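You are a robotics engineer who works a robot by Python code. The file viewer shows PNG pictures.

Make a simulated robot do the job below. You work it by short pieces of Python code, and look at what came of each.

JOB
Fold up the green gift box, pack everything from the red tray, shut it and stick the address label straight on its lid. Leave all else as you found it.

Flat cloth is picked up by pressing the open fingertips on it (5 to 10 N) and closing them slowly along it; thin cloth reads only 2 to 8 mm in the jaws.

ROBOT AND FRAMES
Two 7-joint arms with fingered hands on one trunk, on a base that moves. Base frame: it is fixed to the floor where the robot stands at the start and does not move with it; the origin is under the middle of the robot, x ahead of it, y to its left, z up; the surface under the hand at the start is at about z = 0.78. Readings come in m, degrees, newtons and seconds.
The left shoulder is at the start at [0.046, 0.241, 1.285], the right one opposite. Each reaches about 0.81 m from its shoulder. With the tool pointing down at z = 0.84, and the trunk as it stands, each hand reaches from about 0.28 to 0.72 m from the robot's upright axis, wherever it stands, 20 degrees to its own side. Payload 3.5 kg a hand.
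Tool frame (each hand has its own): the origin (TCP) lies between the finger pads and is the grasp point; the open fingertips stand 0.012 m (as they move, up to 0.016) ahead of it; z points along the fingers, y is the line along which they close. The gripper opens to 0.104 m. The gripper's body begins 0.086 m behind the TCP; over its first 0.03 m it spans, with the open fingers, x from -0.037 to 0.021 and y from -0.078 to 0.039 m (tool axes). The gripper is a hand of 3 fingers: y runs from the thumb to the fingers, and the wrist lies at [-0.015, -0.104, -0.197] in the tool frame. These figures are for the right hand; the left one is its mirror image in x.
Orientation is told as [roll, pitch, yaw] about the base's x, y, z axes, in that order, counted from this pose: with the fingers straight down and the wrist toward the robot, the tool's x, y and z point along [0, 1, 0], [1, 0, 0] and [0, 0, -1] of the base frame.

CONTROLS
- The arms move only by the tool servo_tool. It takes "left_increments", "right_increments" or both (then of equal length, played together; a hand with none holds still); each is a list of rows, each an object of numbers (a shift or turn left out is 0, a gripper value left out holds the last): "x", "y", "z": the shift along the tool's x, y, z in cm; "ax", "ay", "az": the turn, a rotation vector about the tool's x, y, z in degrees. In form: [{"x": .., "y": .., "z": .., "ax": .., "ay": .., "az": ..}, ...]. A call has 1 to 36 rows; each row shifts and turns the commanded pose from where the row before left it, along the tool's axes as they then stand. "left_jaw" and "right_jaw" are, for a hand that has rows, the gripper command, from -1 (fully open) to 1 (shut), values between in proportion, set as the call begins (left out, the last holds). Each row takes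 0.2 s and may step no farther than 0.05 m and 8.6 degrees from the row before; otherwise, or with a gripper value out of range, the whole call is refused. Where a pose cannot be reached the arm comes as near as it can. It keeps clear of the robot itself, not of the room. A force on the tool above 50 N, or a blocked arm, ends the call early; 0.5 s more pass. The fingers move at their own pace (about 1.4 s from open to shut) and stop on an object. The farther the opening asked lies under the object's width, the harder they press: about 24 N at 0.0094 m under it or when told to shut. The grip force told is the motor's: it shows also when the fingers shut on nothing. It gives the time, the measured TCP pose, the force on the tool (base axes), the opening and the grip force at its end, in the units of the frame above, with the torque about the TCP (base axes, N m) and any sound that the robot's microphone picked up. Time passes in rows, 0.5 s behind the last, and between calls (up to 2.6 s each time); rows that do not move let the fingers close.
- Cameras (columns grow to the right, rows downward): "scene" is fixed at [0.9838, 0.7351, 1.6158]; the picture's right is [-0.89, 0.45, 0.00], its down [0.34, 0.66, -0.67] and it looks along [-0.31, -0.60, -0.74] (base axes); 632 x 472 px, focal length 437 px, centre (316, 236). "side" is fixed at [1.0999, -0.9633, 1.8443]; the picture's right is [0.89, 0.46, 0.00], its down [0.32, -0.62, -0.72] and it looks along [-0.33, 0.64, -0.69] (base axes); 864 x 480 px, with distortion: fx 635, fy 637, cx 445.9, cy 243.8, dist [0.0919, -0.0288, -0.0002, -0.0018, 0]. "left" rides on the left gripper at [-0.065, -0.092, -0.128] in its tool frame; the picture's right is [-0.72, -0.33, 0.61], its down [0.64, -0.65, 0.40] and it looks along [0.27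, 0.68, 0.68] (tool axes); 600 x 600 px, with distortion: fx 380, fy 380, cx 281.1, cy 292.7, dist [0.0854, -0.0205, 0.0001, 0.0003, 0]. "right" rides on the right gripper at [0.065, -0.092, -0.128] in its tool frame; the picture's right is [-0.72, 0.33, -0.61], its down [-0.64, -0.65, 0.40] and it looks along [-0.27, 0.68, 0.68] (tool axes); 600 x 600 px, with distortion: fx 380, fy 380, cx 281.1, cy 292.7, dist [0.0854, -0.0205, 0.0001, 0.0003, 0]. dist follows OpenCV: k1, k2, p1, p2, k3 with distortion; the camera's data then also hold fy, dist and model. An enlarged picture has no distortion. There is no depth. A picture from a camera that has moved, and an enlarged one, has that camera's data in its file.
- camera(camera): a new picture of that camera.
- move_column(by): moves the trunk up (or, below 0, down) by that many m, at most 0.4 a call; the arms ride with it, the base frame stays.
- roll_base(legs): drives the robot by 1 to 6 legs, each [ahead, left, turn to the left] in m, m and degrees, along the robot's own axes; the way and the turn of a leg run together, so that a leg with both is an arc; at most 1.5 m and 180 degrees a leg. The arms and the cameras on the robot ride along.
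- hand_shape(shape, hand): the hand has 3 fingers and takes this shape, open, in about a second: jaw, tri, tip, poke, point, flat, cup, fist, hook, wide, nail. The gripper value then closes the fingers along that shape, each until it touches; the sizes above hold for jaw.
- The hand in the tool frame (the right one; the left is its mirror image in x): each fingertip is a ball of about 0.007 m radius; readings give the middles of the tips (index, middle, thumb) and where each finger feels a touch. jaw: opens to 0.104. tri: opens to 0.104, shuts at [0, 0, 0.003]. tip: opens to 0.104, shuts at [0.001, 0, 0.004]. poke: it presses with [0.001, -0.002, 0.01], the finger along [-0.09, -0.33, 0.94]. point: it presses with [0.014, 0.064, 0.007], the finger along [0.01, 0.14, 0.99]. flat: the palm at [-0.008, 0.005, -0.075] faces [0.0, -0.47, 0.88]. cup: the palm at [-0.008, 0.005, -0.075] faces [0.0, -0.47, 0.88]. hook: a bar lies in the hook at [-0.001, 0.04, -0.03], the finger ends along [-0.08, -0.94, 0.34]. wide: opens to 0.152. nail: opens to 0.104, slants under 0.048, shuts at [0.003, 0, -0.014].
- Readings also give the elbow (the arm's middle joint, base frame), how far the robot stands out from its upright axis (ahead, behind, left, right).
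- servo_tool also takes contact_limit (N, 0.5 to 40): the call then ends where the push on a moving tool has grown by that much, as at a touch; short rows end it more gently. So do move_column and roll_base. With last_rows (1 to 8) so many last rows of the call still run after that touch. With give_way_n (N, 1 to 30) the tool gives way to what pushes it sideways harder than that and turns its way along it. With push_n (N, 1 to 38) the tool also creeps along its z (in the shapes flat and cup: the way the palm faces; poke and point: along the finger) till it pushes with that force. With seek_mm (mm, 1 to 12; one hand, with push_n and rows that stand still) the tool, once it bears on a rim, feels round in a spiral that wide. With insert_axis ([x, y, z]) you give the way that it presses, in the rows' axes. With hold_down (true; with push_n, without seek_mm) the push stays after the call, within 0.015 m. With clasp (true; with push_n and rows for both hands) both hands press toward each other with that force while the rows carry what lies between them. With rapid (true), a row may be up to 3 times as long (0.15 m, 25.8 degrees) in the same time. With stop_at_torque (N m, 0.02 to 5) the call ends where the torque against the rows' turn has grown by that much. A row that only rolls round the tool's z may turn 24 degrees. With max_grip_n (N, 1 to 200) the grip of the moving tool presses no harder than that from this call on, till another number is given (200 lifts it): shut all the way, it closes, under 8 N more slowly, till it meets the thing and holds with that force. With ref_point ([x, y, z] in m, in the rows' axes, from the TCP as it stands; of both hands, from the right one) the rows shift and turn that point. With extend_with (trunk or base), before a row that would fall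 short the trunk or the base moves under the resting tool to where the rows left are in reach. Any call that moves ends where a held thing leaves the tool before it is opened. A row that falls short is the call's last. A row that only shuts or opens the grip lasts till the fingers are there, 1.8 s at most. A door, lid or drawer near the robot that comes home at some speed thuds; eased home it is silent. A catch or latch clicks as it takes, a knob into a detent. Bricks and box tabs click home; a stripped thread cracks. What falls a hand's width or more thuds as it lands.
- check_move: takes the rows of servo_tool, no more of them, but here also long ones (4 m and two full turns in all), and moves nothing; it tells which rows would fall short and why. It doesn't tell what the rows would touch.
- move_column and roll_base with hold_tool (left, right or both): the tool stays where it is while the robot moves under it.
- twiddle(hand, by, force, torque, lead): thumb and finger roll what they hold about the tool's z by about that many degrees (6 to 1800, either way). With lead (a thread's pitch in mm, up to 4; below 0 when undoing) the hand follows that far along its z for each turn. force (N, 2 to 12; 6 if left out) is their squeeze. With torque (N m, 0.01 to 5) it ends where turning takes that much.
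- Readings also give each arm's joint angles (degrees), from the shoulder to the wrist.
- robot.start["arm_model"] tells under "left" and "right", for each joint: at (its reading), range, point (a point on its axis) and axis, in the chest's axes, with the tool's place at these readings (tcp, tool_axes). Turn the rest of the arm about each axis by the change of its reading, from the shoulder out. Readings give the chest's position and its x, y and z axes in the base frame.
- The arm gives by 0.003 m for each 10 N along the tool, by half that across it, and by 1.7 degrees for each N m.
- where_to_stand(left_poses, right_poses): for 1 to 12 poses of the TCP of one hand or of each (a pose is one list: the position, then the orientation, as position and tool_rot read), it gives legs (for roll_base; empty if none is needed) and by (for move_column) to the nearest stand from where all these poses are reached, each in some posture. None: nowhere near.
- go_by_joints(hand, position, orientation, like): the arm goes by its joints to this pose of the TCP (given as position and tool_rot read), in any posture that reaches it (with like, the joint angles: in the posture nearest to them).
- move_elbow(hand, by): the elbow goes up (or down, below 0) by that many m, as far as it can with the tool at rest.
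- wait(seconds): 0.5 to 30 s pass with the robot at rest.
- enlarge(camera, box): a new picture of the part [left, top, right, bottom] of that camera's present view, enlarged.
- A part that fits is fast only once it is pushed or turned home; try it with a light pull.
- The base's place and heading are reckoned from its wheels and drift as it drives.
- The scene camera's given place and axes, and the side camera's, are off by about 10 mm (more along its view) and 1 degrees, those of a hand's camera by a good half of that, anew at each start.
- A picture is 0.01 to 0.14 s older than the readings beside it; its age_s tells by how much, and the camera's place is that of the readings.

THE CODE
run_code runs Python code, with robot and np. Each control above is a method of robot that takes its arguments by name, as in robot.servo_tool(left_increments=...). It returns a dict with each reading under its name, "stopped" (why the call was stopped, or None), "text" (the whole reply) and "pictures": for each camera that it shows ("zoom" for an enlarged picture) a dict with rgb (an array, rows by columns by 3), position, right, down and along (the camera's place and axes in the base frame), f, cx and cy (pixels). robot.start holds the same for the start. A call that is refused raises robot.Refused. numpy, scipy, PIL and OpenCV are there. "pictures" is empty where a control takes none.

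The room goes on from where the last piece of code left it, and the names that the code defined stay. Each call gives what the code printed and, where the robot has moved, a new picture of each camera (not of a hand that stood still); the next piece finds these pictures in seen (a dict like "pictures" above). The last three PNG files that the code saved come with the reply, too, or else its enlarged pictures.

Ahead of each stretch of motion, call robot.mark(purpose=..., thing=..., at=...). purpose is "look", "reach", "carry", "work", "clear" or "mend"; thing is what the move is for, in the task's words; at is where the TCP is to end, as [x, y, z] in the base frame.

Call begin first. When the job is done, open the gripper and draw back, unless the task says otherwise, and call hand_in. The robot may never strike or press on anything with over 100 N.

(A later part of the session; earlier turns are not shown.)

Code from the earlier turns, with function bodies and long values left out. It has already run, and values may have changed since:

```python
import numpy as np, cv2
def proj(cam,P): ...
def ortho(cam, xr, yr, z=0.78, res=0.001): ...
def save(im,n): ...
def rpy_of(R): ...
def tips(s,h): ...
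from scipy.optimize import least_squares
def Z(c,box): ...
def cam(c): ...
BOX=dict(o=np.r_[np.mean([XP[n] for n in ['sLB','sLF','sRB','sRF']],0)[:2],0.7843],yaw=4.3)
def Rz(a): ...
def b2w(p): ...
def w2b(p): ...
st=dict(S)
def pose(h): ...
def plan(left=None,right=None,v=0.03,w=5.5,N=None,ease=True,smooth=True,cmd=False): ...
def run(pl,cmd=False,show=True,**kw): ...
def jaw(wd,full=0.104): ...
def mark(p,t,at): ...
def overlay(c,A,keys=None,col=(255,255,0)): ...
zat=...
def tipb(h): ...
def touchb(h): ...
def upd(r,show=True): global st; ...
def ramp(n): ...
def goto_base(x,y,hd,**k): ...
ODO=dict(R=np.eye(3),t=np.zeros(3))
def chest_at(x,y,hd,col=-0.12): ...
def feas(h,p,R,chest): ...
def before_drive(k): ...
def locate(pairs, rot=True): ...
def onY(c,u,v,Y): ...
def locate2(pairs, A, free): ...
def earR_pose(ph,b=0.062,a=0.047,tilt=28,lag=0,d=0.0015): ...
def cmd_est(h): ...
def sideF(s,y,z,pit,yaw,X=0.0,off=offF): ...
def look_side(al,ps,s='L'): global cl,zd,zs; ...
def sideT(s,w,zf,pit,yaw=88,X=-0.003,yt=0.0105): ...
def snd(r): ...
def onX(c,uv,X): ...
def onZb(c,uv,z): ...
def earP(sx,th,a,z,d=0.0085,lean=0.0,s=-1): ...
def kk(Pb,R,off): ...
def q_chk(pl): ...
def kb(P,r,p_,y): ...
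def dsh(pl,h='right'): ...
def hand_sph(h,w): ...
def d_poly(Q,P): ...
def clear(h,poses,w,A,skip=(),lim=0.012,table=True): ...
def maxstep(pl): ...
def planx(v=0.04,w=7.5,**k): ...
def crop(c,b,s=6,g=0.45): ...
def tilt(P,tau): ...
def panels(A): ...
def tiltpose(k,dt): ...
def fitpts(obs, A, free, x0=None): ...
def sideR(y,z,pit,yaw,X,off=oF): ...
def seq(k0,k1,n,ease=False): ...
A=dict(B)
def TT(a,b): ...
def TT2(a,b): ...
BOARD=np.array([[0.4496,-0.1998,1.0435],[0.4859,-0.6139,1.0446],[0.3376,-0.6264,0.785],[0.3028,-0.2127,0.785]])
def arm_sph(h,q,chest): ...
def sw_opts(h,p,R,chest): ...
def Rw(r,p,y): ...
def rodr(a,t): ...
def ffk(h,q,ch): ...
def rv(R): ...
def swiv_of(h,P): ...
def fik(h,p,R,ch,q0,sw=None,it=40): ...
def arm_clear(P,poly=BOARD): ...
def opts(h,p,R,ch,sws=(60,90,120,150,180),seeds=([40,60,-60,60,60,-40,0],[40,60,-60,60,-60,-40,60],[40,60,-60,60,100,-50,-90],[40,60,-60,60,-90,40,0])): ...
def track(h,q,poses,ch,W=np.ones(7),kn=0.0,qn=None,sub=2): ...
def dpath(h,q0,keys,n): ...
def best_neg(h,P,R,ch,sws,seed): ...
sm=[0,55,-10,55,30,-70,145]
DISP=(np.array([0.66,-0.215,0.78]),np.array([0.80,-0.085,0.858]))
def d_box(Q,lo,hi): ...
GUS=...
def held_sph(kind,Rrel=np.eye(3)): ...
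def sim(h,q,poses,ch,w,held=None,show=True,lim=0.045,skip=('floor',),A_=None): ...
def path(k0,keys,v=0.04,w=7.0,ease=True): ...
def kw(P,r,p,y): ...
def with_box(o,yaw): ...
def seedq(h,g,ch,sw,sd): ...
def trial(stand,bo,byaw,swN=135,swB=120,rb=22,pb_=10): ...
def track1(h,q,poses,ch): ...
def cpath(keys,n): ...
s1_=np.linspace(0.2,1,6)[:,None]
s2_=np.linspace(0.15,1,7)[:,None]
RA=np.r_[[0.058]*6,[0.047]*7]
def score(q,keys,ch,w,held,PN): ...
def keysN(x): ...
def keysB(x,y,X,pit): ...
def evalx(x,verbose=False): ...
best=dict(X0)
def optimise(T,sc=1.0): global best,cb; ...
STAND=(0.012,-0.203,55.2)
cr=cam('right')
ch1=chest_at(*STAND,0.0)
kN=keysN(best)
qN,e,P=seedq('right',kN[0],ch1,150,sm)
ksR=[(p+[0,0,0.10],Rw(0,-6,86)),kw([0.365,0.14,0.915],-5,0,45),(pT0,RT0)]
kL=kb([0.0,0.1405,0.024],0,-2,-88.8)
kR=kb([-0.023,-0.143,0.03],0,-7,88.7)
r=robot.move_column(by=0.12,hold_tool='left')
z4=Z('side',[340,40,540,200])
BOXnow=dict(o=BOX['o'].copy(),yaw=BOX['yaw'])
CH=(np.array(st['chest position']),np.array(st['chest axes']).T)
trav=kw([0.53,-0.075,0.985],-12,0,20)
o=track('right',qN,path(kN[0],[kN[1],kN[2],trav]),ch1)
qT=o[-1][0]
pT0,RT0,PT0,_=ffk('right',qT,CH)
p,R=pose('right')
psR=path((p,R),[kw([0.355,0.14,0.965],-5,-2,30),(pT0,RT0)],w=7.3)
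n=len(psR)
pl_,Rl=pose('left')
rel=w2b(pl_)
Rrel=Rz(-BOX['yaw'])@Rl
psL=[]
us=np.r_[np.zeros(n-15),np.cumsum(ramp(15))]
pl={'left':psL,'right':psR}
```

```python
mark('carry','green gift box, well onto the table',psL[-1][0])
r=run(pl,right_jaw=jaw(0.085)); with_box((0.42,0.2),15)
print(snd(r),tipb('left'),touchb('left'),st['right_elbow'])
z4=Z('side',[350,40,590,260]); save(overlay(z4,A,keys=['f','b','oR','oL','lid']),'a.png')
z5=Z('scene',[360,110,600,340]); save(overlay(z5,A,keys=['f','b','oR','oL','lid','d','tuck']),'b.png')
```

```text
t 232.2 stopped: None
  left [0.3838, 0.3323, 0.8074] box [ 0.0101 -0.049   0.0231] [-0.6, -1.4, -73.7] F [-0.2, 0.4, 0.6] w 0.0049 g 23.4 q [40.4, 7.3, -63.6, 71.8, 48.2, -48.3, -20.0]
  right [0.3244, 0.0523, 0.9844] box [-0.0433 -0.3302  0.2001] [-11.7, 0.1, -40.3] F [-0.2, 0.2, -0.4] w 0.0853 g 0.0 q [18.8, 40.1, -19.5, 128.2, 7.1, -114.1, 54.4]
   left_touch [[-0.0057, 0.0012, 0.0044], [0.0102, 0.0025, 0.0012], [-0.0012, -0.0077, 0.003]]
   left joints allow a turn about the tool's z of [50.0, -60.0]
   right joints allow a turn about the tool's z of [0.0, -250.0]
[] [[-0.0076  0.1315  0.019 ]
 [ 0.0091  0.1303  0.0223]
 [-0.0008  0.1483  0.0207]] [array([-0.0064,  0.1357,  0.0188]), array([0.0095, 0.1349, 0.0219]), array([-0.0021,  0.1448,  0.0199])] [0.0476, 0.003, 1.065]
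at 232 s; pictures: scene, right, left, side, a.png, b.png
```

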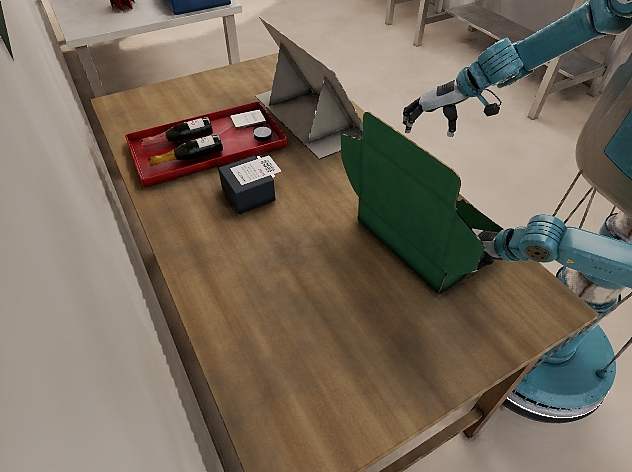

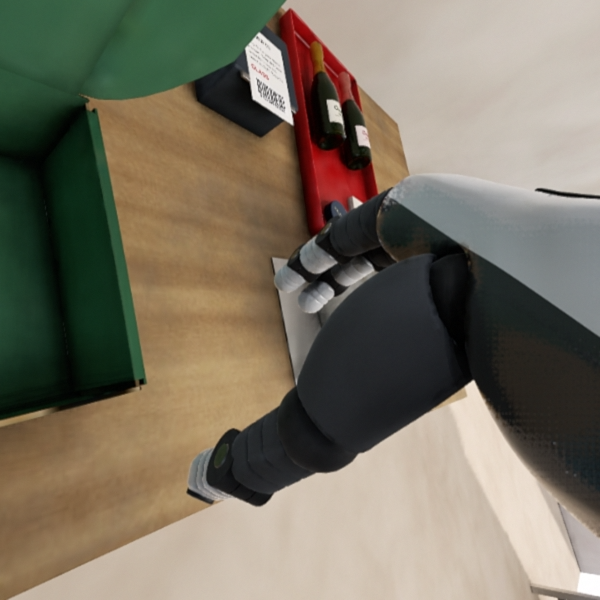

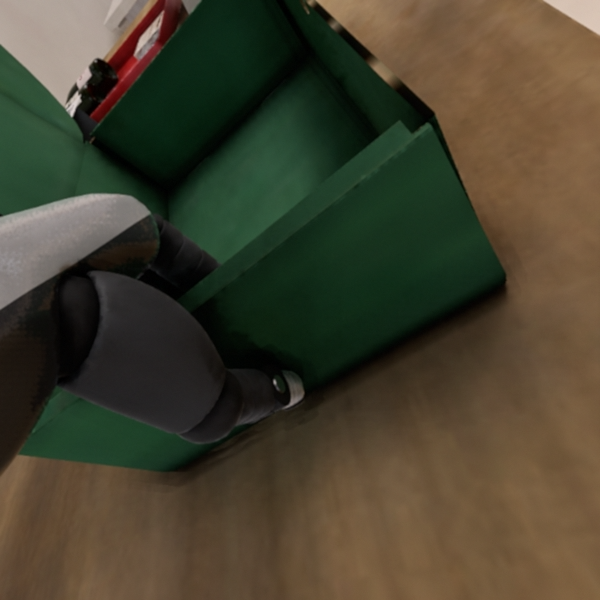

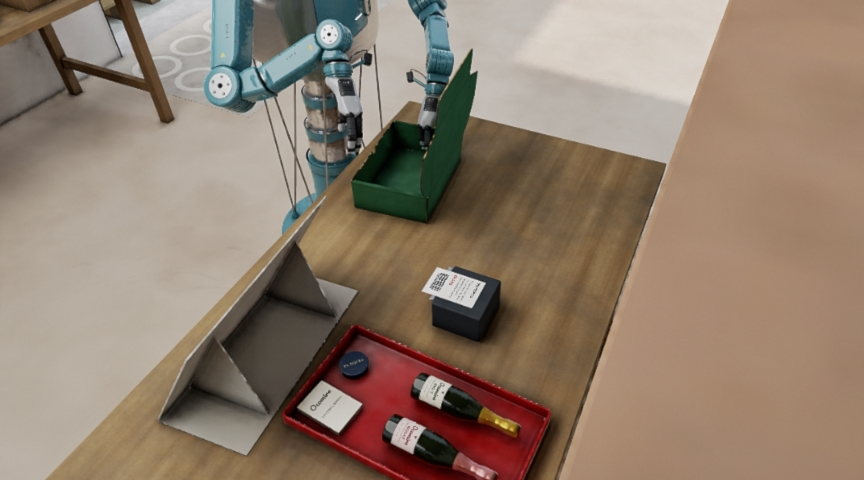

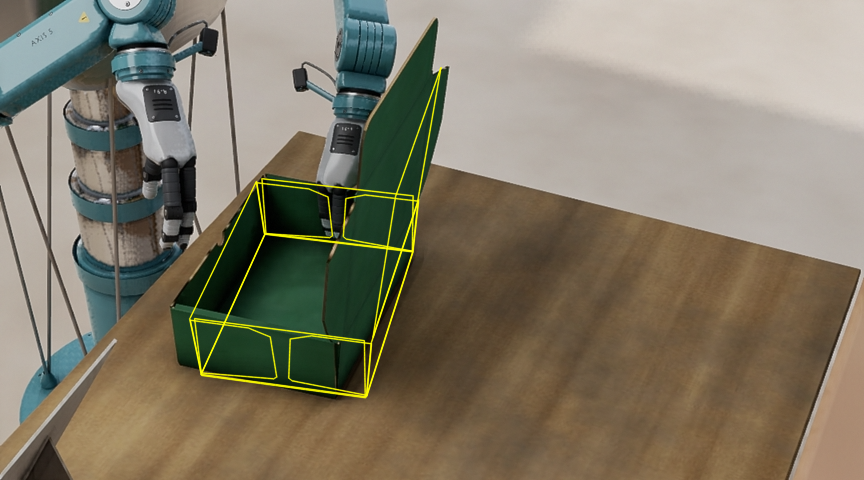

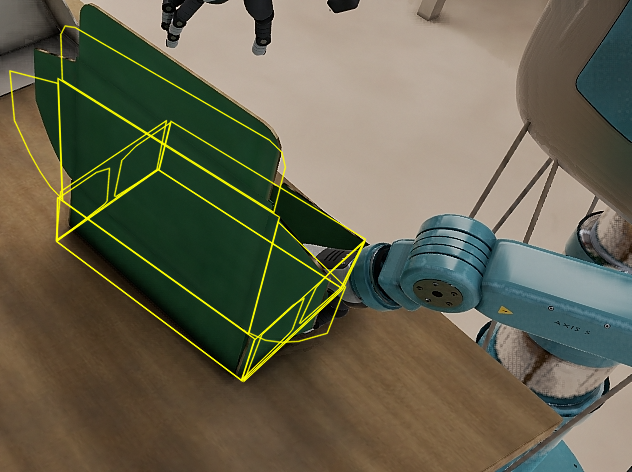

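```python
cl=cam('left'); cr=cam('right')
def outer(P): return P
_p1=panels
def panels(A):
    o=_p1(A); o['slotOUT']=np.array([[-0.0965,-0.1455,-0.003],[0.0965,-0.1455,-0.003],[0.0965,0.1455,-0.003],[-0.0965,0.1455,-0.003],[-0.0965,-0.1455,0.083],[0.0965,-0.1455,0.083],[0.0965,0.1455,0.083],[-0.0965,0.1455,0.083]]); return o
A=fitpts([(z4,(177,364),'slotOUT',0),(z4,(335,397),'slotOUT',1),(z4,(170,307),'slotOUT',4),(z5,(243,381),'slotOUT',2),(z5,(35,48),'dR',5),(z5,(277,215),'lid',2),(cl,(506,286),'slotOUT',3),(cl,(430,124),'slotOUT',7),(cr,(146,383),'slotOUT',4),(cr,(97,109),'slotOUT',5)],A,['x','y','yaw','lid'])
print(BOX)
save(overlay(z4,A,keys=['f','b','oR','oL','lid']),'a.png'); save(overlay(z5,A,keys=['f','b','oR','oL','lid','d','tuck']),'b.png')
```

```text
{'x': np.float64(-17.8), 'y': np.float64(-0.4), 'yaw': np.float64(-6.3), 'lid': np.float64(-0.9)} res mm [ 0.6  2.5 -1.1  3.5 -0.5  1.  -2.4 -2.2  0.1  2.  -0.3 -9.3  5.2  1.8  2.2  1.1 -0.2  0.2 -1.9 -1.1]
{'o': array([0.40223603, 0.19963659, 0.7843    ]), 'yaw': np.float64(8.707163939795565)}
at 232 s; pictures: a.png, b.png
```

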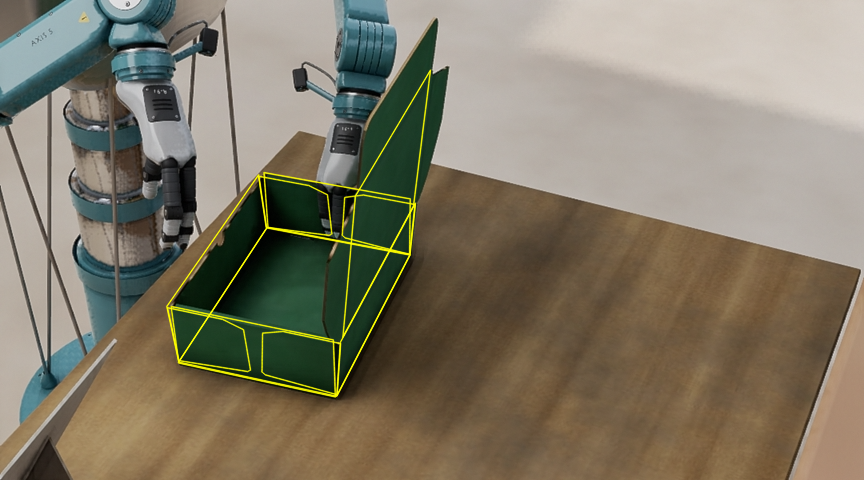

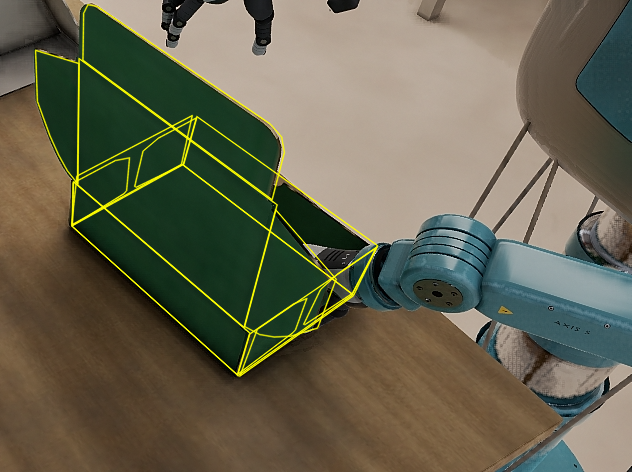

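```python
p,R=pose('left'); k=(p+[0.001,-0.002,0],Rz(8.5)@R)
mark('carry','green gift box, well onto the table',k[0])
r=run({'left':seq((p,R),k,3,True)},show=False)
BOX['o']=p+Rz(8.3)@(BOX['o']-p); BOX['o'][2]=0.7843; BOX['yaw']+=8.3
p,R=pose('left'); park=kw([0.29,0.60,0.96],0,0,-60)
ps=[(p,R)]+path((p,R),[(p+[0,0,0.085],R),(p+[-0.025,0.07,0.135],R),park],v=0.035)
pl={'left':ps}; print(q_chk(pl)); clear('left',ps[3:],0.035,A,lim=0.008)
mark('clear','green gift box',park[0])
r=run(pl,left_jaw=jaw(0.035))
mark('reach','tasting notes box in the red tray',pose('right')[0])
r=robot.move_elbow(hand='right',by=0.2); upd(r); print(st['right_elbow'])
z4=Z('side',[350,40,590,260]); save(overlay(z4,A,keys=['f','b','oR','oL','lid']),'a.png')
z5=Z('scene',[360,110,600,340]); save(overlay(z5,A,keys=['f','b','oR','oL','lid','d','tuck']),'b.png')
```

```text
every row is in reach
 row 0 oL-th 6
t 237.5 stopped: None
  left [0.2895, 0.6, 0.9589] box [-0.01    0.4175  0.1746] [0.1, 0.0, -60.1] F [0.1, 0.3, -0.4] w 0.0341 g 0.1 q [19.0, 66.3, -39.2, 138.2, 55.5, -55.9, 4.2]
  right [0.3244, 0.0524, 0.9843] box [-0.1368 -0.1164  0.2   ] [-11.8, 0.1, -40.2] F [-0.2, 0.1, -0.3] w 0.0853 g 0.0 q [18.8, 40.1, -19.5, 128.2, 7.1, -114.1, 54.3]
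   left joints allow a turn about the tool's z of [220.0, -10.0]
t 239.7 stopped: None
  left [0.2893, 0.6, 0.9587] box [-0.0102  0.4176  0.1744] [0.1, 0.0, -60.1] F [0.8, -0.1, 0.3] w 0.0341 g 0.1 q [19.0, 66.1, -39.4, 137.8, 55.3, -55.8, 4.0]
  right [0.3239, 0.0525, 0.9848] box [-0.1373 -0.1161  0.2005] [-11.9, -0.1, -40.2] F [-0.4, 0.4, 0.5] w 0.0853 g 0.0 q [86.0, 65.0, -104.2, 128.0, 39.3, -93.9, 99.9]
[0.1072, -0.0804, 1.2586]
at 240 s; pictures: scene, left, side, a.png, b.png
```

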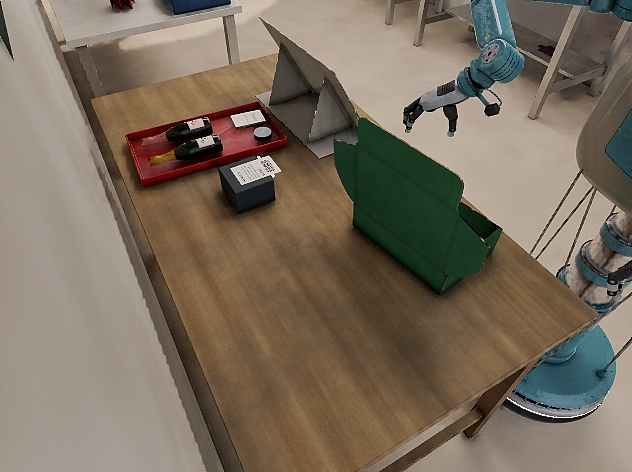

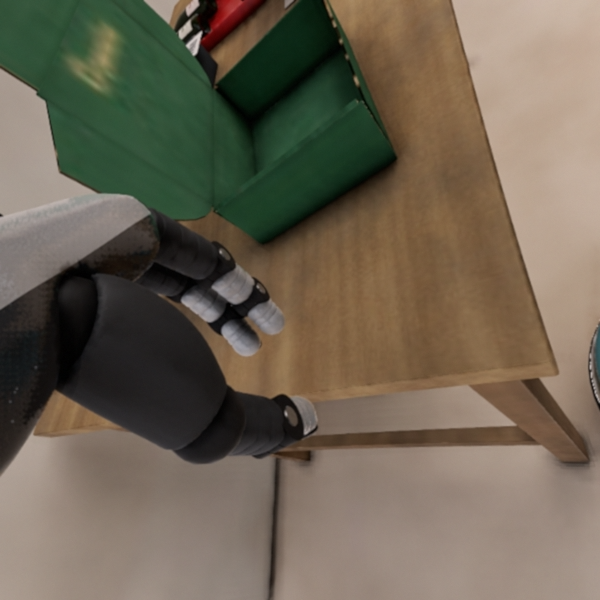

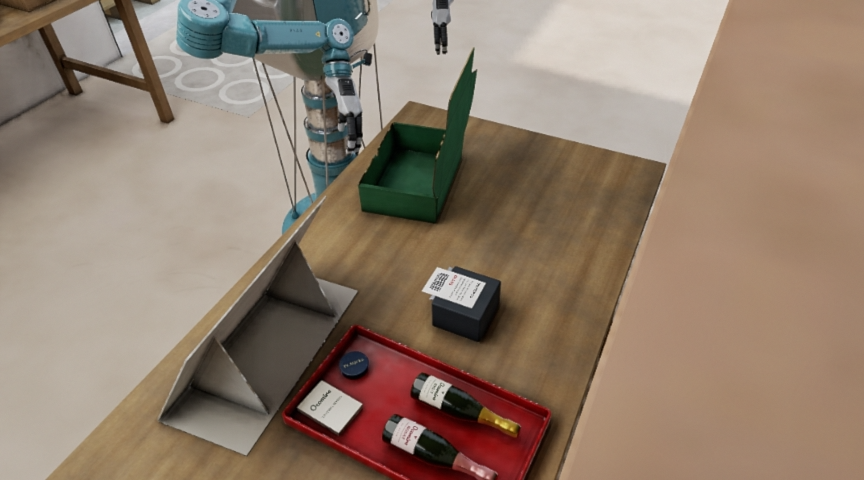

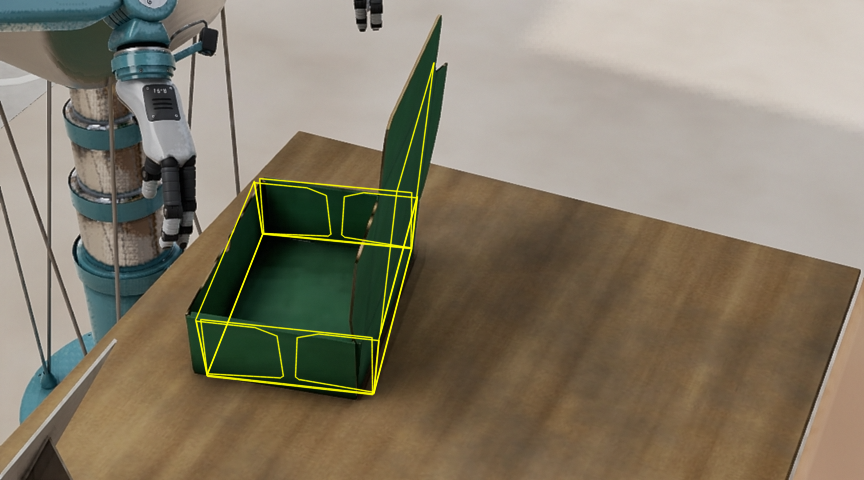

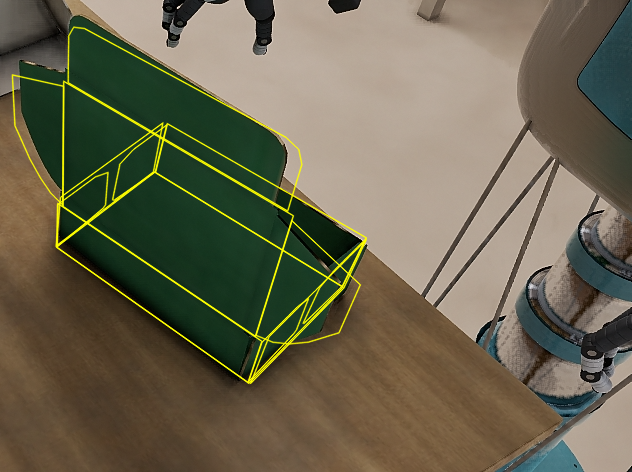

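```python
cl=cam('left'); cr=cam('right')
A=fitpts([(z4,(193,373),'slotOUT',0),(z4,(358,397),'slotOUT',1),(z4,(186,316),'slotOUT',4),(z5,(248,381),'slotOUT',2),(z5,(21,60),'dR',5),(z5,(56,240),'slotOUT',1),(cl,(396,158),'slotOUT',3),(cl,(263,243),'slotOUT',2),(cl,(48,100),'lid',2),(cl,(58,170),'dL',5)],A,['x','y','yaw','lid'])
print(BOX)
save(overlay(z4,A,keys=['f','b','oR','oL','lid']),'a.png'); save(overlay(cl,A,keys=['f','b','oR','oL','lid','d','tuck']),'b.png'); save(overlay(cr,A,keys=['f','b','oR','oL','lid','d','tuck']),'c.png')
def sweep(x,y,hd,n=14):
    x0,y0,h0=st['robot x, y, heading']; a=np.radians(hd-h0); d=np.array([x-x0,y-y0])
    c=np.array([x0,y0])+d/2+np.array([-d[1],d[0]])/(2*np.tan(a/2)) if abs(a)>1e-3 else None
    CHn=(np.array(st['chest position']),np.array(st['chest axes']).T); PN={k:b2w(v) for k,v in panels(A).items() if not k.startswith(('slot','fe','be'))}; PN['board']=BOARD
    for h in('left','right'):
        a_,R_,P,_=ffk(h,st[h+'_joint angles'],CHn); Hs,r_,nm=hand_sph(h,st[h+'_grip_width'])
        Q0=np.vstack([a_+Hs@R_.T,P[1]*(1-s1_)+P[3]*s1_,P[3]*(1-s2_)+P[5]*s2_]); rr=np.r_[r_,RA]; nm=list(nm)+['upper']*6+['fore']*7; w={}
        for u in np.linspace(0,1,n):
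            Q=(Q0-np.r_[c,0])@Rz((hd-h0)*u).T+np.r_[c,0] if c is not None else Q0+np.r_[d*u,0]
            for k,V in PN.items():
                D=d_poly(Q,V)-rr; j=D.argmin()
                if k not in w or D[j]<w[k][0]: w[k]=(D[j],round(u,2),nm[j])
        print(h,'end tcp',Q[:1].round(2),[(k,round(v[0],3),v[1],v[2]) for k,v in w.items() if v[0]<0.08])
    if c is not None: print('axis path',[((Rz((hd-h0)*u)[:2,:2]@(np.array([x0,y0])-c))+c).round(2).tolist() for u in(0.25,0.5,0.75,0.9)])
sweep(*STAND); print(chest_at(*STAND,0)[0])
```

```text
{'x': np.float64(-6.6), 'y': np.float64(-3.6), 'yaw': np.float64(-3.6), 'lid': np.float64(-0.2)} res mm [ 1.   2.5 -2.3  3.9  0.5  0.9 -3.4  1.8 -0.3  2.3  3.  -5.   4.8  2.5  2.6  5.9 -8.  -5.3  4.2  0.3]
{'o': array([0.41455378, 0.2000396 , 0.7843    ]), 'yaw': np.float64(13.410305010773246)}
left end tcp [[0.06 0.16 0.96]] []
right end tcp [[ 0.57 -0.05  0.98]] [('dR', np.float64(0.057), np.float64(1.0), 'idxP')]
axis path [[-0.09, 0.28], [-0.1, 0.11], [-0.07, -0.05], [-0.02, -0.15]]
[ 0.0265532 -0.1820607  1.2875   ]
at 240 s; pictures: a.png, b.png, c.png
```

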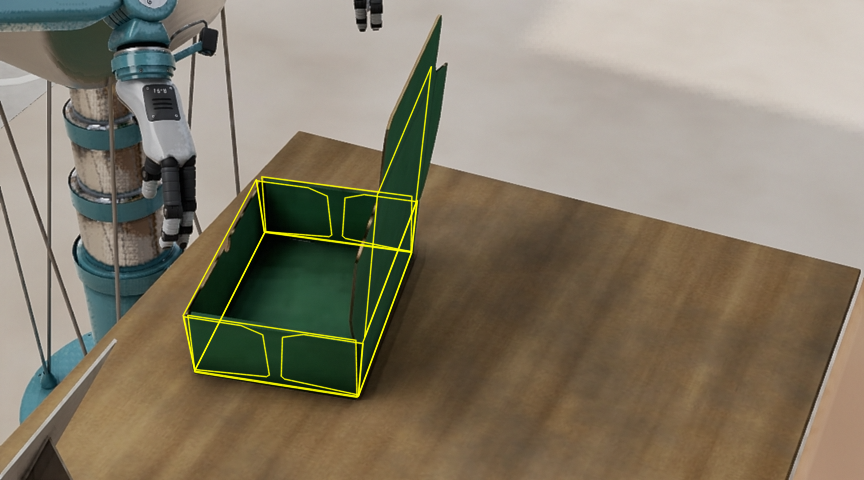

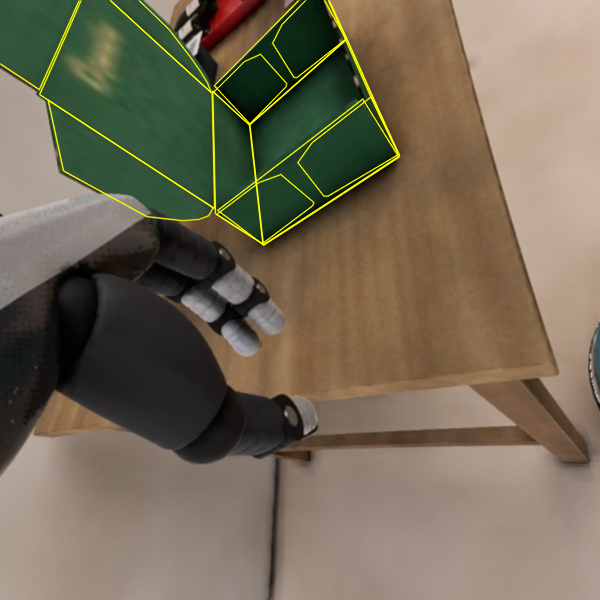

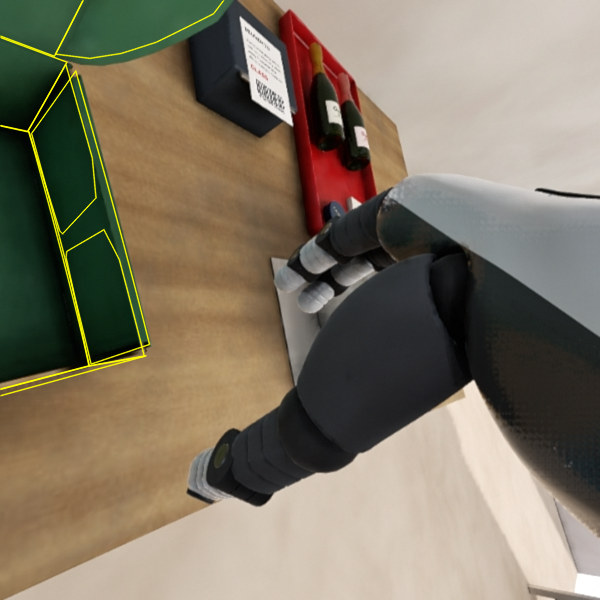

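```python
mark('reach','tasting notes box in the red tray',[0.53,-0.075,0.985])
r=goto_base(0.010,-0.203,55.2); print(st['robot x, y, heading'],st['right_elbow'],st['chest position'])
cl=cam('left'); cr=cam('right')
save(overlay(cl,A,keys=['f','b','oR','oL','lid','d','tuck']),'b.png'); save(overlay(cr,A,keys=['f','b','oR','oL','lid','d','tuck']),'c.png')
```

```text
t 243.8 stopped: None
  left [0.035, 0.147, 0.9587] box [-0.3815  0.0364  0.1744] [0.2, -0.1, 1.4] F [-0.7, -0.3, -0.2] w 0.0341 g 0.0 q [19.0, 66.1, -39.4, 137.9, 55.3, -55.8, 4.0]
  right [0.5309, -0.0819, 0.9842] box [ 0.0478 -0.3012  0.1999] [-11.8, -0.1, 21.5] F [0.4, -0.5, 0.1] w 0.0853 g 0.1 q [85.9, 65.0, -104.0, 128.1, 39.3, -93.9, 99.8]
   cut short leg 1
[0.0179, -0.2243, 56.4] [0.5439, -0.335, 1.2618] [0.0318, -0.2008, 1.2884]
at 244 s; pictures: scene, right, left, side, b.png, c.png
```

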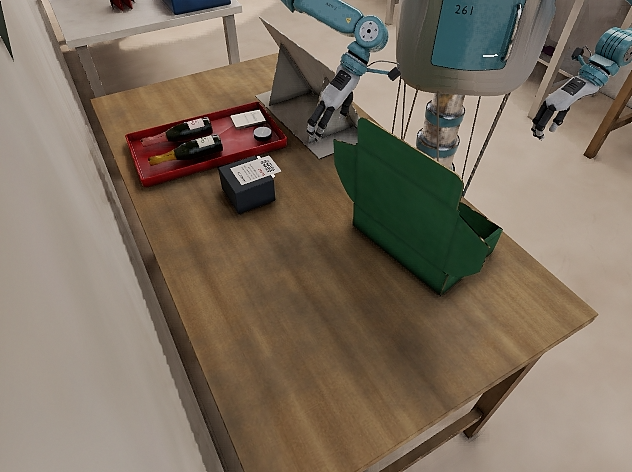

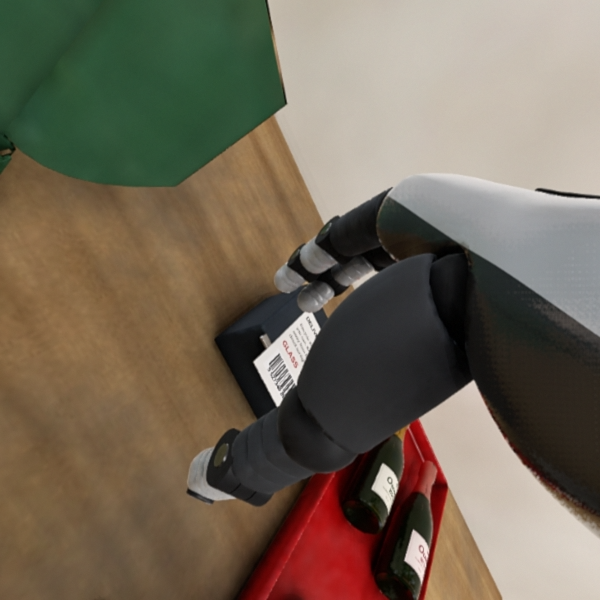

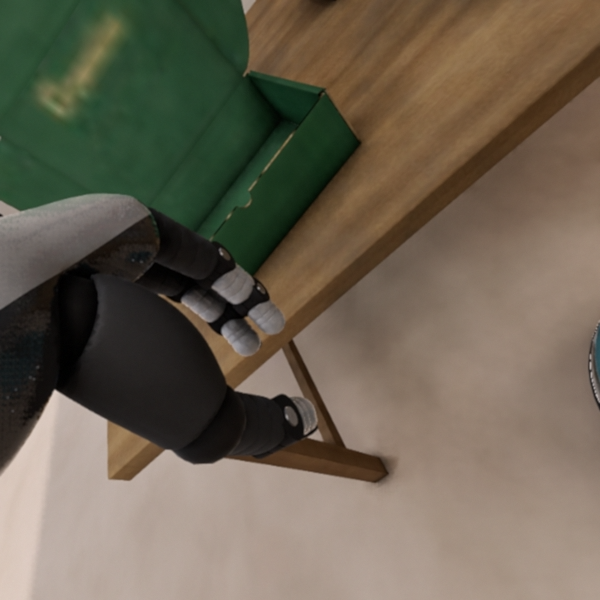

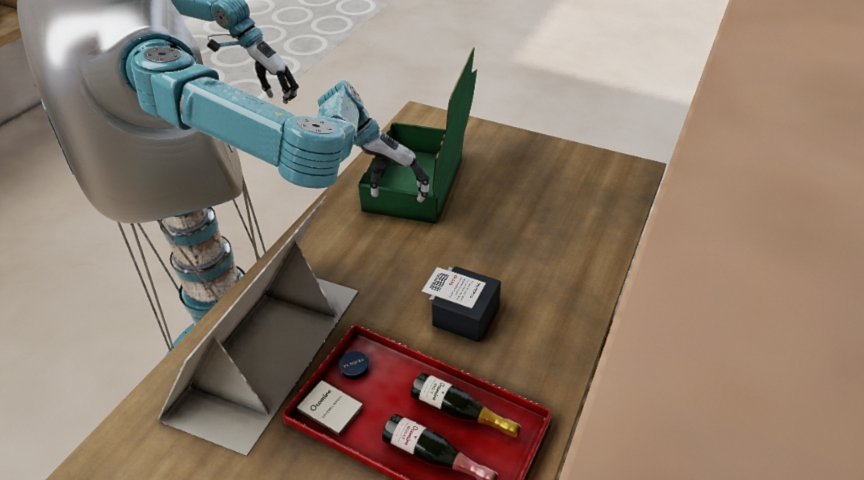

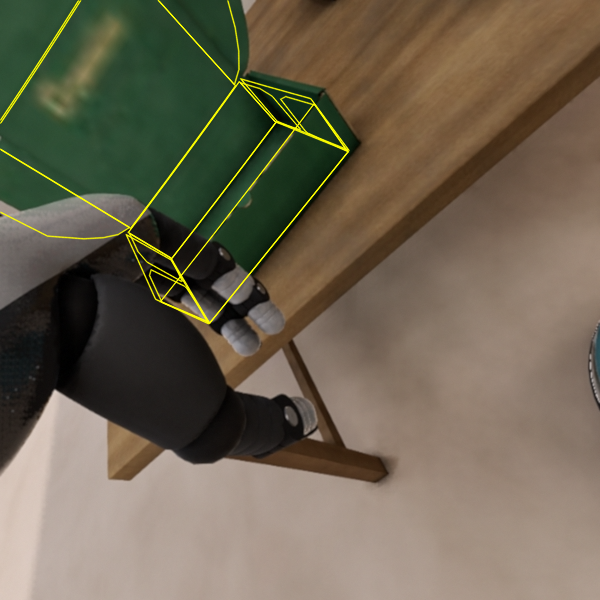

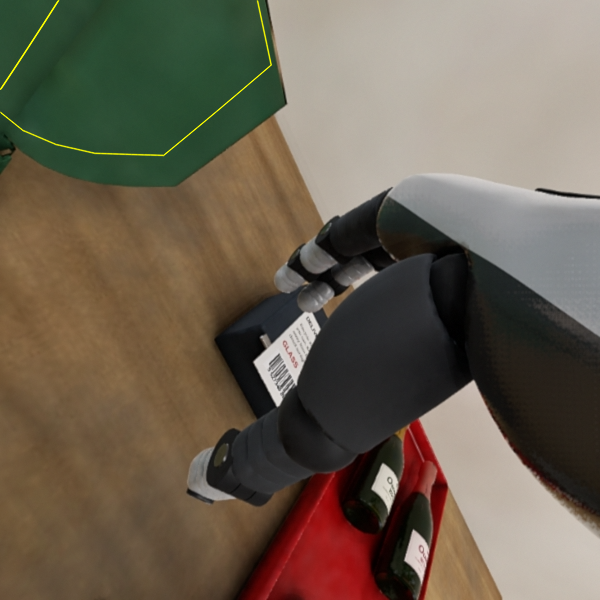

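```python
print([l for l in r['text'].split('\n') if 'cut' in l or 'leg' in l or 'bump' in l])
TP=tips(st,'right'); TL=tips(st,'left')
za=zat('side',TP.mean(0),45); zb=zat('scene',TP.mean(0),32); zc=zat('side',TL.mean(0),36); zd_=zat('scene',TL.mean(0),28)
def dots(c,P):
    im=np.clip((c['rgb']/255.)**0.7*255,0,255).astype('uint8')
    for u in proj(c,P): cv2.circle(im,(int(u[0]),int(u[1])),3,(255,0,0),-1)
    return im
save(dots(za,TP),'a.png'); save(dots(zb,TP),'b.png'); save(np.hstack([dots(zc,TL)[:472],dots(zd_,TL)]),'c.png')
print(proj(za,TP),proj(zb,TP),proj(zc,TL),proj(zd_,TL))
```

```text
['cut short: leg 1']
[[590.10612297 241.05517587]
 [578.94579397 273.46212208]
 [141.98403383 222.04010682]] [[255.60940244 318.1096182 ]
 [206.89800091 277.83424995]
 [496.41823417 133.44933144]] [[484.09830037 284.49263961]
 [532.90889195 243.52821833]
 [309.05786759 217.77078313]] [[242.52916577 242.03531957]
 [306.27697294 282.89709947]
 [422.53595048 192.21929218]]
at 244 s; pictures: a.png, b.png, c.png
```

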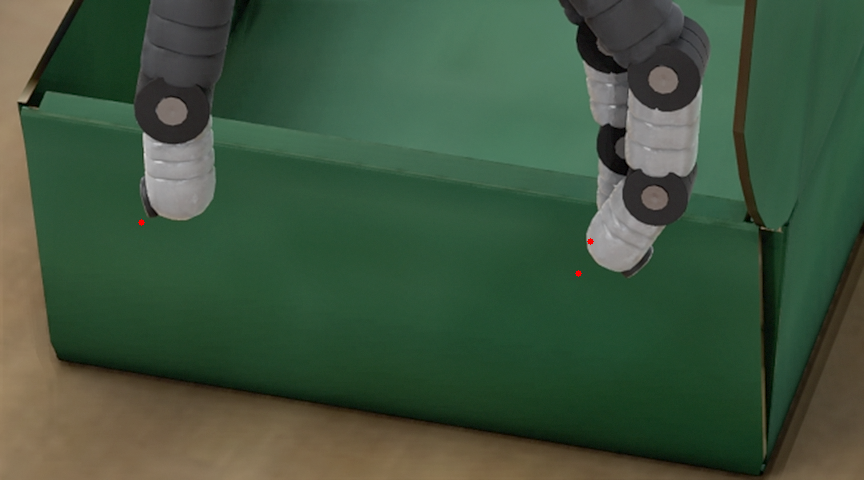

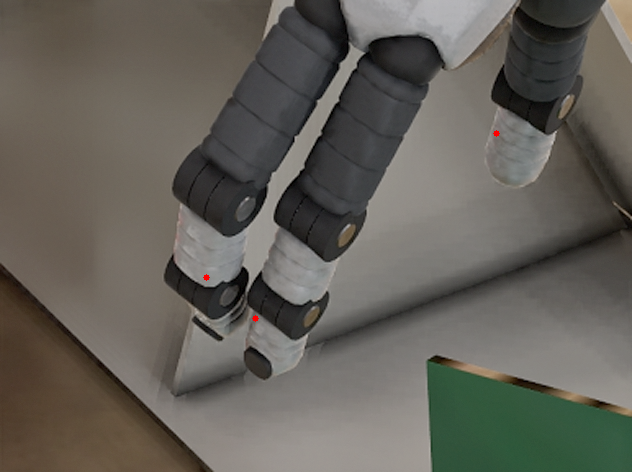

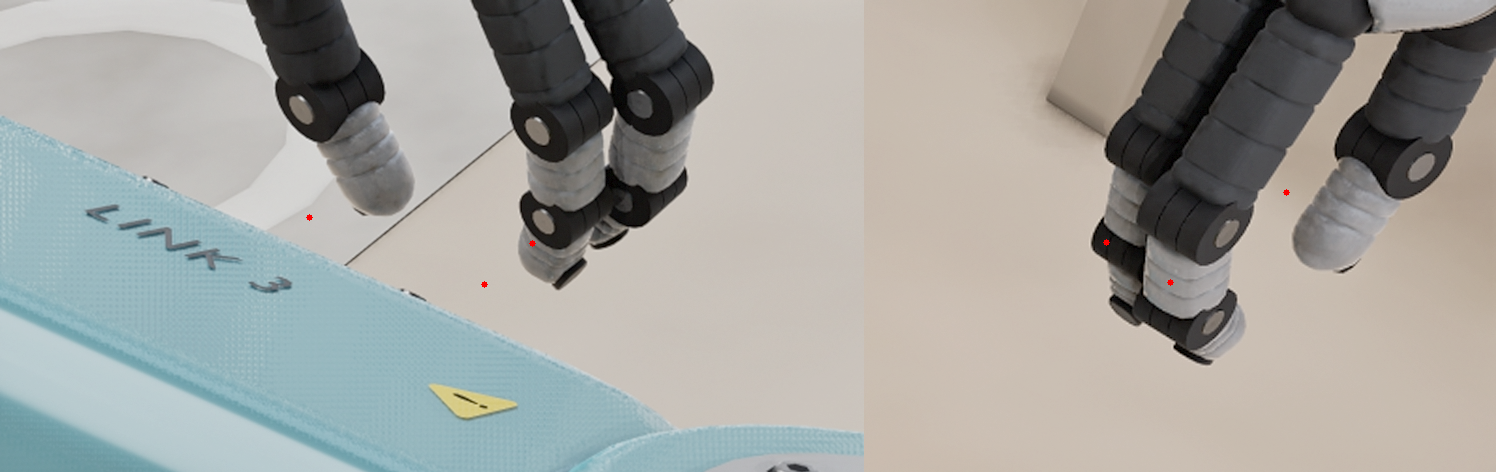

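```python
ITEMS=dict(notes=np.array([0.608,-0.4726,0.7993]),tin=np.array([0.5976,-0.3741,0.8021]),brut0=np.array([0.731,-0.3685,0.813]),brut1=np.array([0.945,-0.3715,0.813]),ros0=np.array([0.729,-0.4686,0.813]),ros1=np.array([0.943,-0.470,0.813]),
 nbNL=np.array([0.5624,-0.4332,0.7998]),nbFL=np.array([0.6606,-0.443,0.7989]),nbFR=np.array([0.6536,-0.512,0.7988]),nbNR=np.array([0.5555,-0.5021,0.7993]))
def apply_drift(dR,t):
    global BOARD,GUS,DISP
    T=lambda P:np.asarray(P)@dR.T+t
    ODO['R']=dR@ODO['R']; ODO['t']=dR@ODO['t']+t
    BOX['o']=T(BOX['o']); BOX['yaw']+=np.degrees(np.arctan2(dR[1,0],dR[0,0]))
    BOARD[:]=T(BOARD); GUS=[T(g) for g in GUS]; m=(DISP[0]+DISP[1])/2; d=T(m)-m; DISP=(DISP[0]+d,DISP[1]+d)
    for k in ITEMS: ITEMS[k]=T(ITEMS[k])
def fit_drift(obs,apply=True,piv=np.array([0.4,0,0])):
    def mk(x): dR=Rz(x[2]); return dR,piv-dR@piv+np.array([x[0],x[1],0])/1000
    def f(x):
        dR,t=mk(x); out=[]
        for c,uv,P in obs:
            Po=(P-t)@dR; out+=list((proj(c,Po[None])[0]-uv)*((Po-c['position'])@c['along'])/c['f']*1000)
        return np.array(out)
    s=least_squares(f,[0,0,0.]); print('drift',s.x.round(2),'res',s.fun.round(1))
    if apply: apply_drift(*mk(s.x))
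fit_drift([(za,(181,186),TP[2]),(za,(616,243),TP[1]),(zb,(278,345),TP[0]),(zb,(516,158),TP[2]),(zc,(381,183),TL[2]),(zc,(549,252),TL[0]),(zd_,(463,238),TL[2]),(zd_,(351,332),TL[1])])
print(BOX,ITEMS)
save(overlay(cl,A,keys=['f','b','oR','oL','lid','d','tuck']),'b.png'); im=overlay(cr,A,keys=['f','b','oR','oL','lid','d','tuck'])
for u in proj(cr,np.array([ITEMS[k] for k in('brut0','brut1','ros0','ros1')])): cv2.circle(im,(int(u[0]),int(u[1])),2,(0,255,255),-1)
save(im,'c.png')
```

```text
drift [ -2.83 -14.19   0.58] res [ 0.   0.9 -0.3  0.2 -1.8  0.6 -0.1  0.9 -0.9  0.1  0.2 -0.3  1.7  0.   0.2 -0.5]
{'o': array([0.40971584, 0.18598945, 0.7843    ]), 'yaw': np.float64(13.985880466280744)} {'notes': array([ 0.60990931, -0.48467294,  0.7993    ]), 'tin': array([ 0.59852035, -0.38628238,  0.8021    ]), 'brut0': array([ 0.73185737, -0.3793426 ,  0.813     ]), 'brut1': array([ 0.94587671, -0.3801927 ,  0.813     ]), 'ros0': array([ 0.73086303, -0.47945764,  0.813     ]), 'ros1': array([ 0.94486629, -0.47870782,  0.813     ]), 'nbNL': array([ 0.56391582, -0.44573301,  0.7998    ]), 'nbFL': array([ 0.66220931, -0.45454604,  0.7989    ]), 'nbFR': array([ 0.65590281, -0.52361288,  0.7988    ]), 'nbNR': array([ 0.5577083 , -0.51469884,  0.7993    ])}
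at 244 s; pictures: b.png, c.png
```

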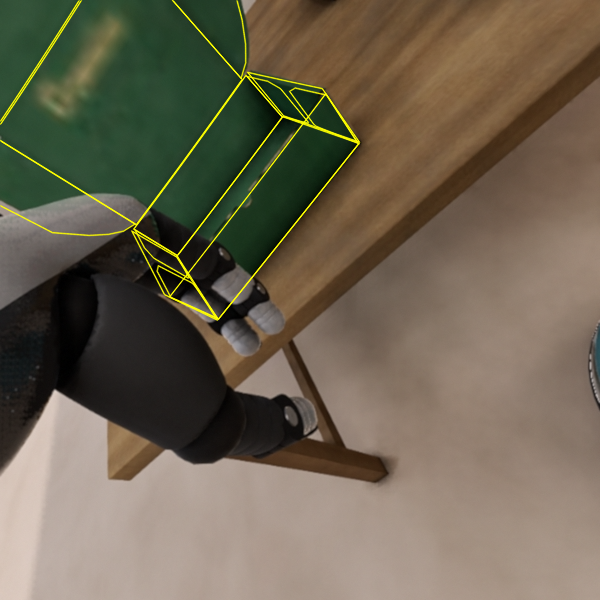

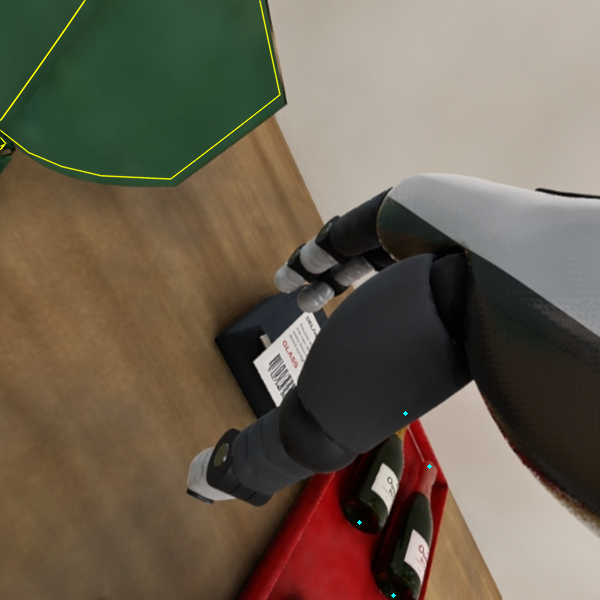

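```python
n1=zat('side',ITEMS['notes'],50); n2=zat('scene',ITEMS['notes'],34)
def grid_ortho(c,xr,yr,z,res=0.00025):
    im=np.clip((ortho(c,xr,yr,z=z,res=res)/255.)**0.7*255,0,255).astype('uint8').copy()
    for y in np.arange(np.ceil(yr[0]*100)/100,yr[1],0.01):
        u=int((yr[1]-y)/res); cv2.line(im,(u,0),(u,8),(0,255,255),1); cv2.line(im,(u,im.shape[0]//2-4),(u,im.shape[0]//2+4),(0,255,255),1)
        if round(y*100)%2==0: cv2.putText(im,'%.2f'%y,(u-18,22),0,0.4,(0,255,255),1)
    for x in np.arange(np.ceil(xr[0]*100)/100,xr[1],0.01):
        v=int((xr[1]-x)/res); cv2.line(im,(0,v),(8,v),(0,255,255),1)
        if round(x*100)%2==0: cv2.putText(im,'%.2f'%x,(10,v+4),0,0.4,(0,255,255),1)
    return im
xr,yr=(0.535,0.685),(-0.565,-0.43)
save(np.hstack([grid_ortho(n1,xr,yr,0.811),grid_ortho(n2,xr,yr,0.811)]),'a.png')
save(np.hstack([grid_ortho(n1,xr,yr,0.7993),grid_ortho(n2,xr,yr,0.7993)]),'b.png')
save(np.hstack([n1['rgb'][:472],n2['rgb']]),'c.png')
```

```text
at 244 s; pictures: a.png, b.png, c.png
```

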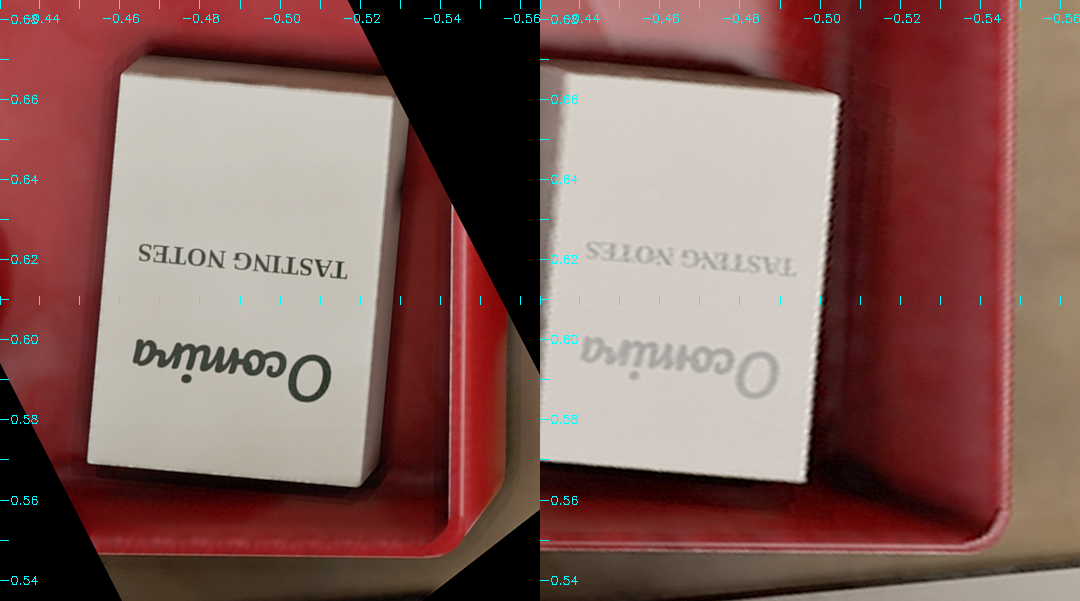

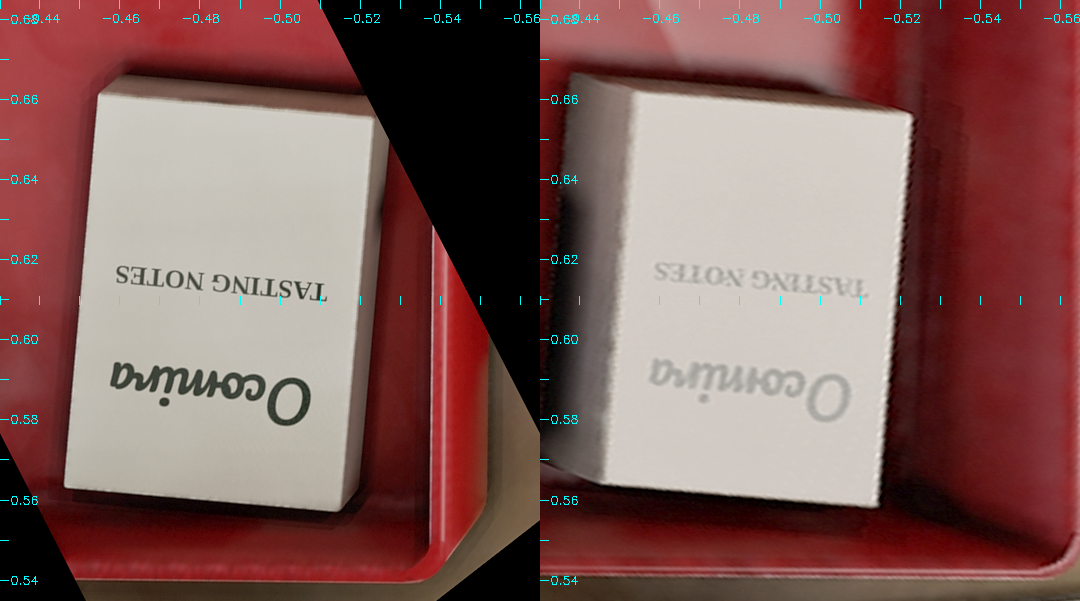

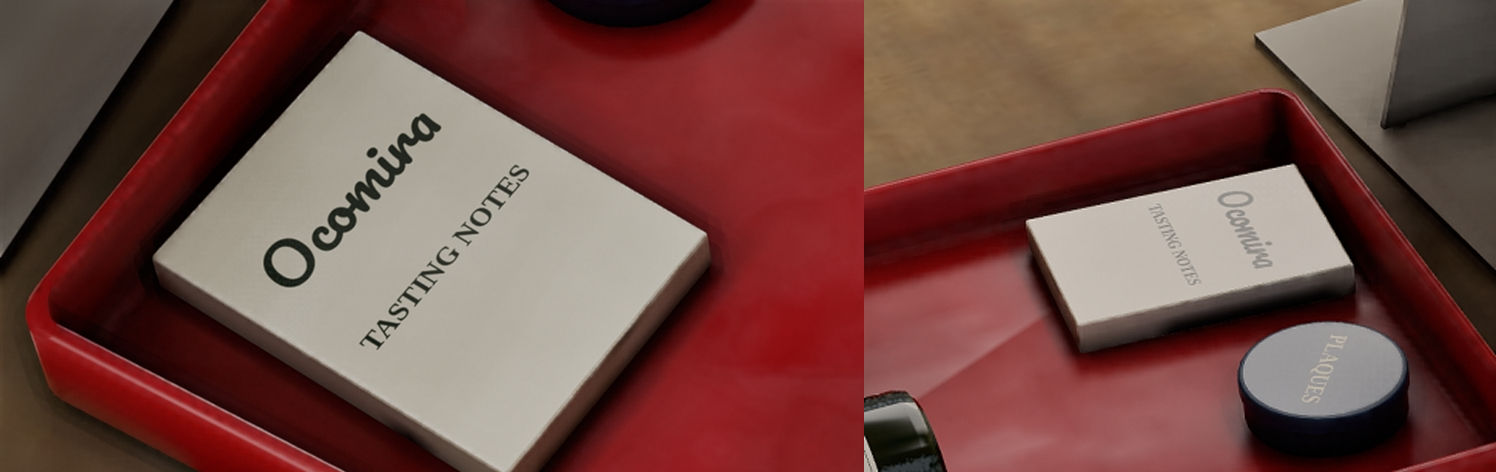

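```python
r=robot.hand_shape(shape='tip',hand='right'); upd(r); print(st['right_fingertips'])
TP=tips(st,'right'); za=zat('side',TP.mean(0)+[0,0,0.02],60); save(dots(za,TP),'a.png')
CH=(np.array(st['chest position']),np.array(st['chest axes']).T)
gN=kw([0.6095,-0.4785,0.7965],-12,0,-95.1)
preN=(gN[0]+[0.003,0.003,0.05],gN[1])
keys=[kw([0.64,-0.27,0.95],-12,0,-45),kw([0.622,-0.455,0.895],-12,0,-92),preN]
ps=path(pose('right'),keys); q=sim('right',st['right_joint angles'],ps,CH,0.09); print(q_chk({'right':ps}))
q=sim('right',q,path(preN,[gN],v=0.012),CH,0.09)
```

```text
t 244.7 stopped: None
  left [0.0353, 0.147, 0.9586] box [-0.3727  0.0527  0.1743] [0.2, -0.1, 1.4] F [0.0, -1.0, 0.6] w 0.0341 g 0.0 q [19.0, 66.1, -39.4, 137.9, 55.3, -55.8, 4.0]
  right [0.5312, -0.0818, 0.9841] box [ 0.0532 -0.2892  0.1998] [-11.8, -0.1, 21.5] F [-0.1, -0.3, 0.1] w 0.0954 g 0.0 q [85.9, 65.0, -104.0, 128.1, 39.3, -93.9, 99.8]
[[0.0001, 0.0557, 0.0026], [-0.0096, -0.0045, -0.043], [0.0003, -0.0602, 0.0024]]
  n 22 q [68, 90, -118, 82, 84, -73, 144] sw 137 | board 97@5wrist, joint 16@0q4
every row is in reach
  n 5 q [61, 81, -122, 73, 91, -63, 144] sw 149 | board 86@4fore, joint 25@4q3
at 245 s; pictures: scene, right, side, a.png
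```

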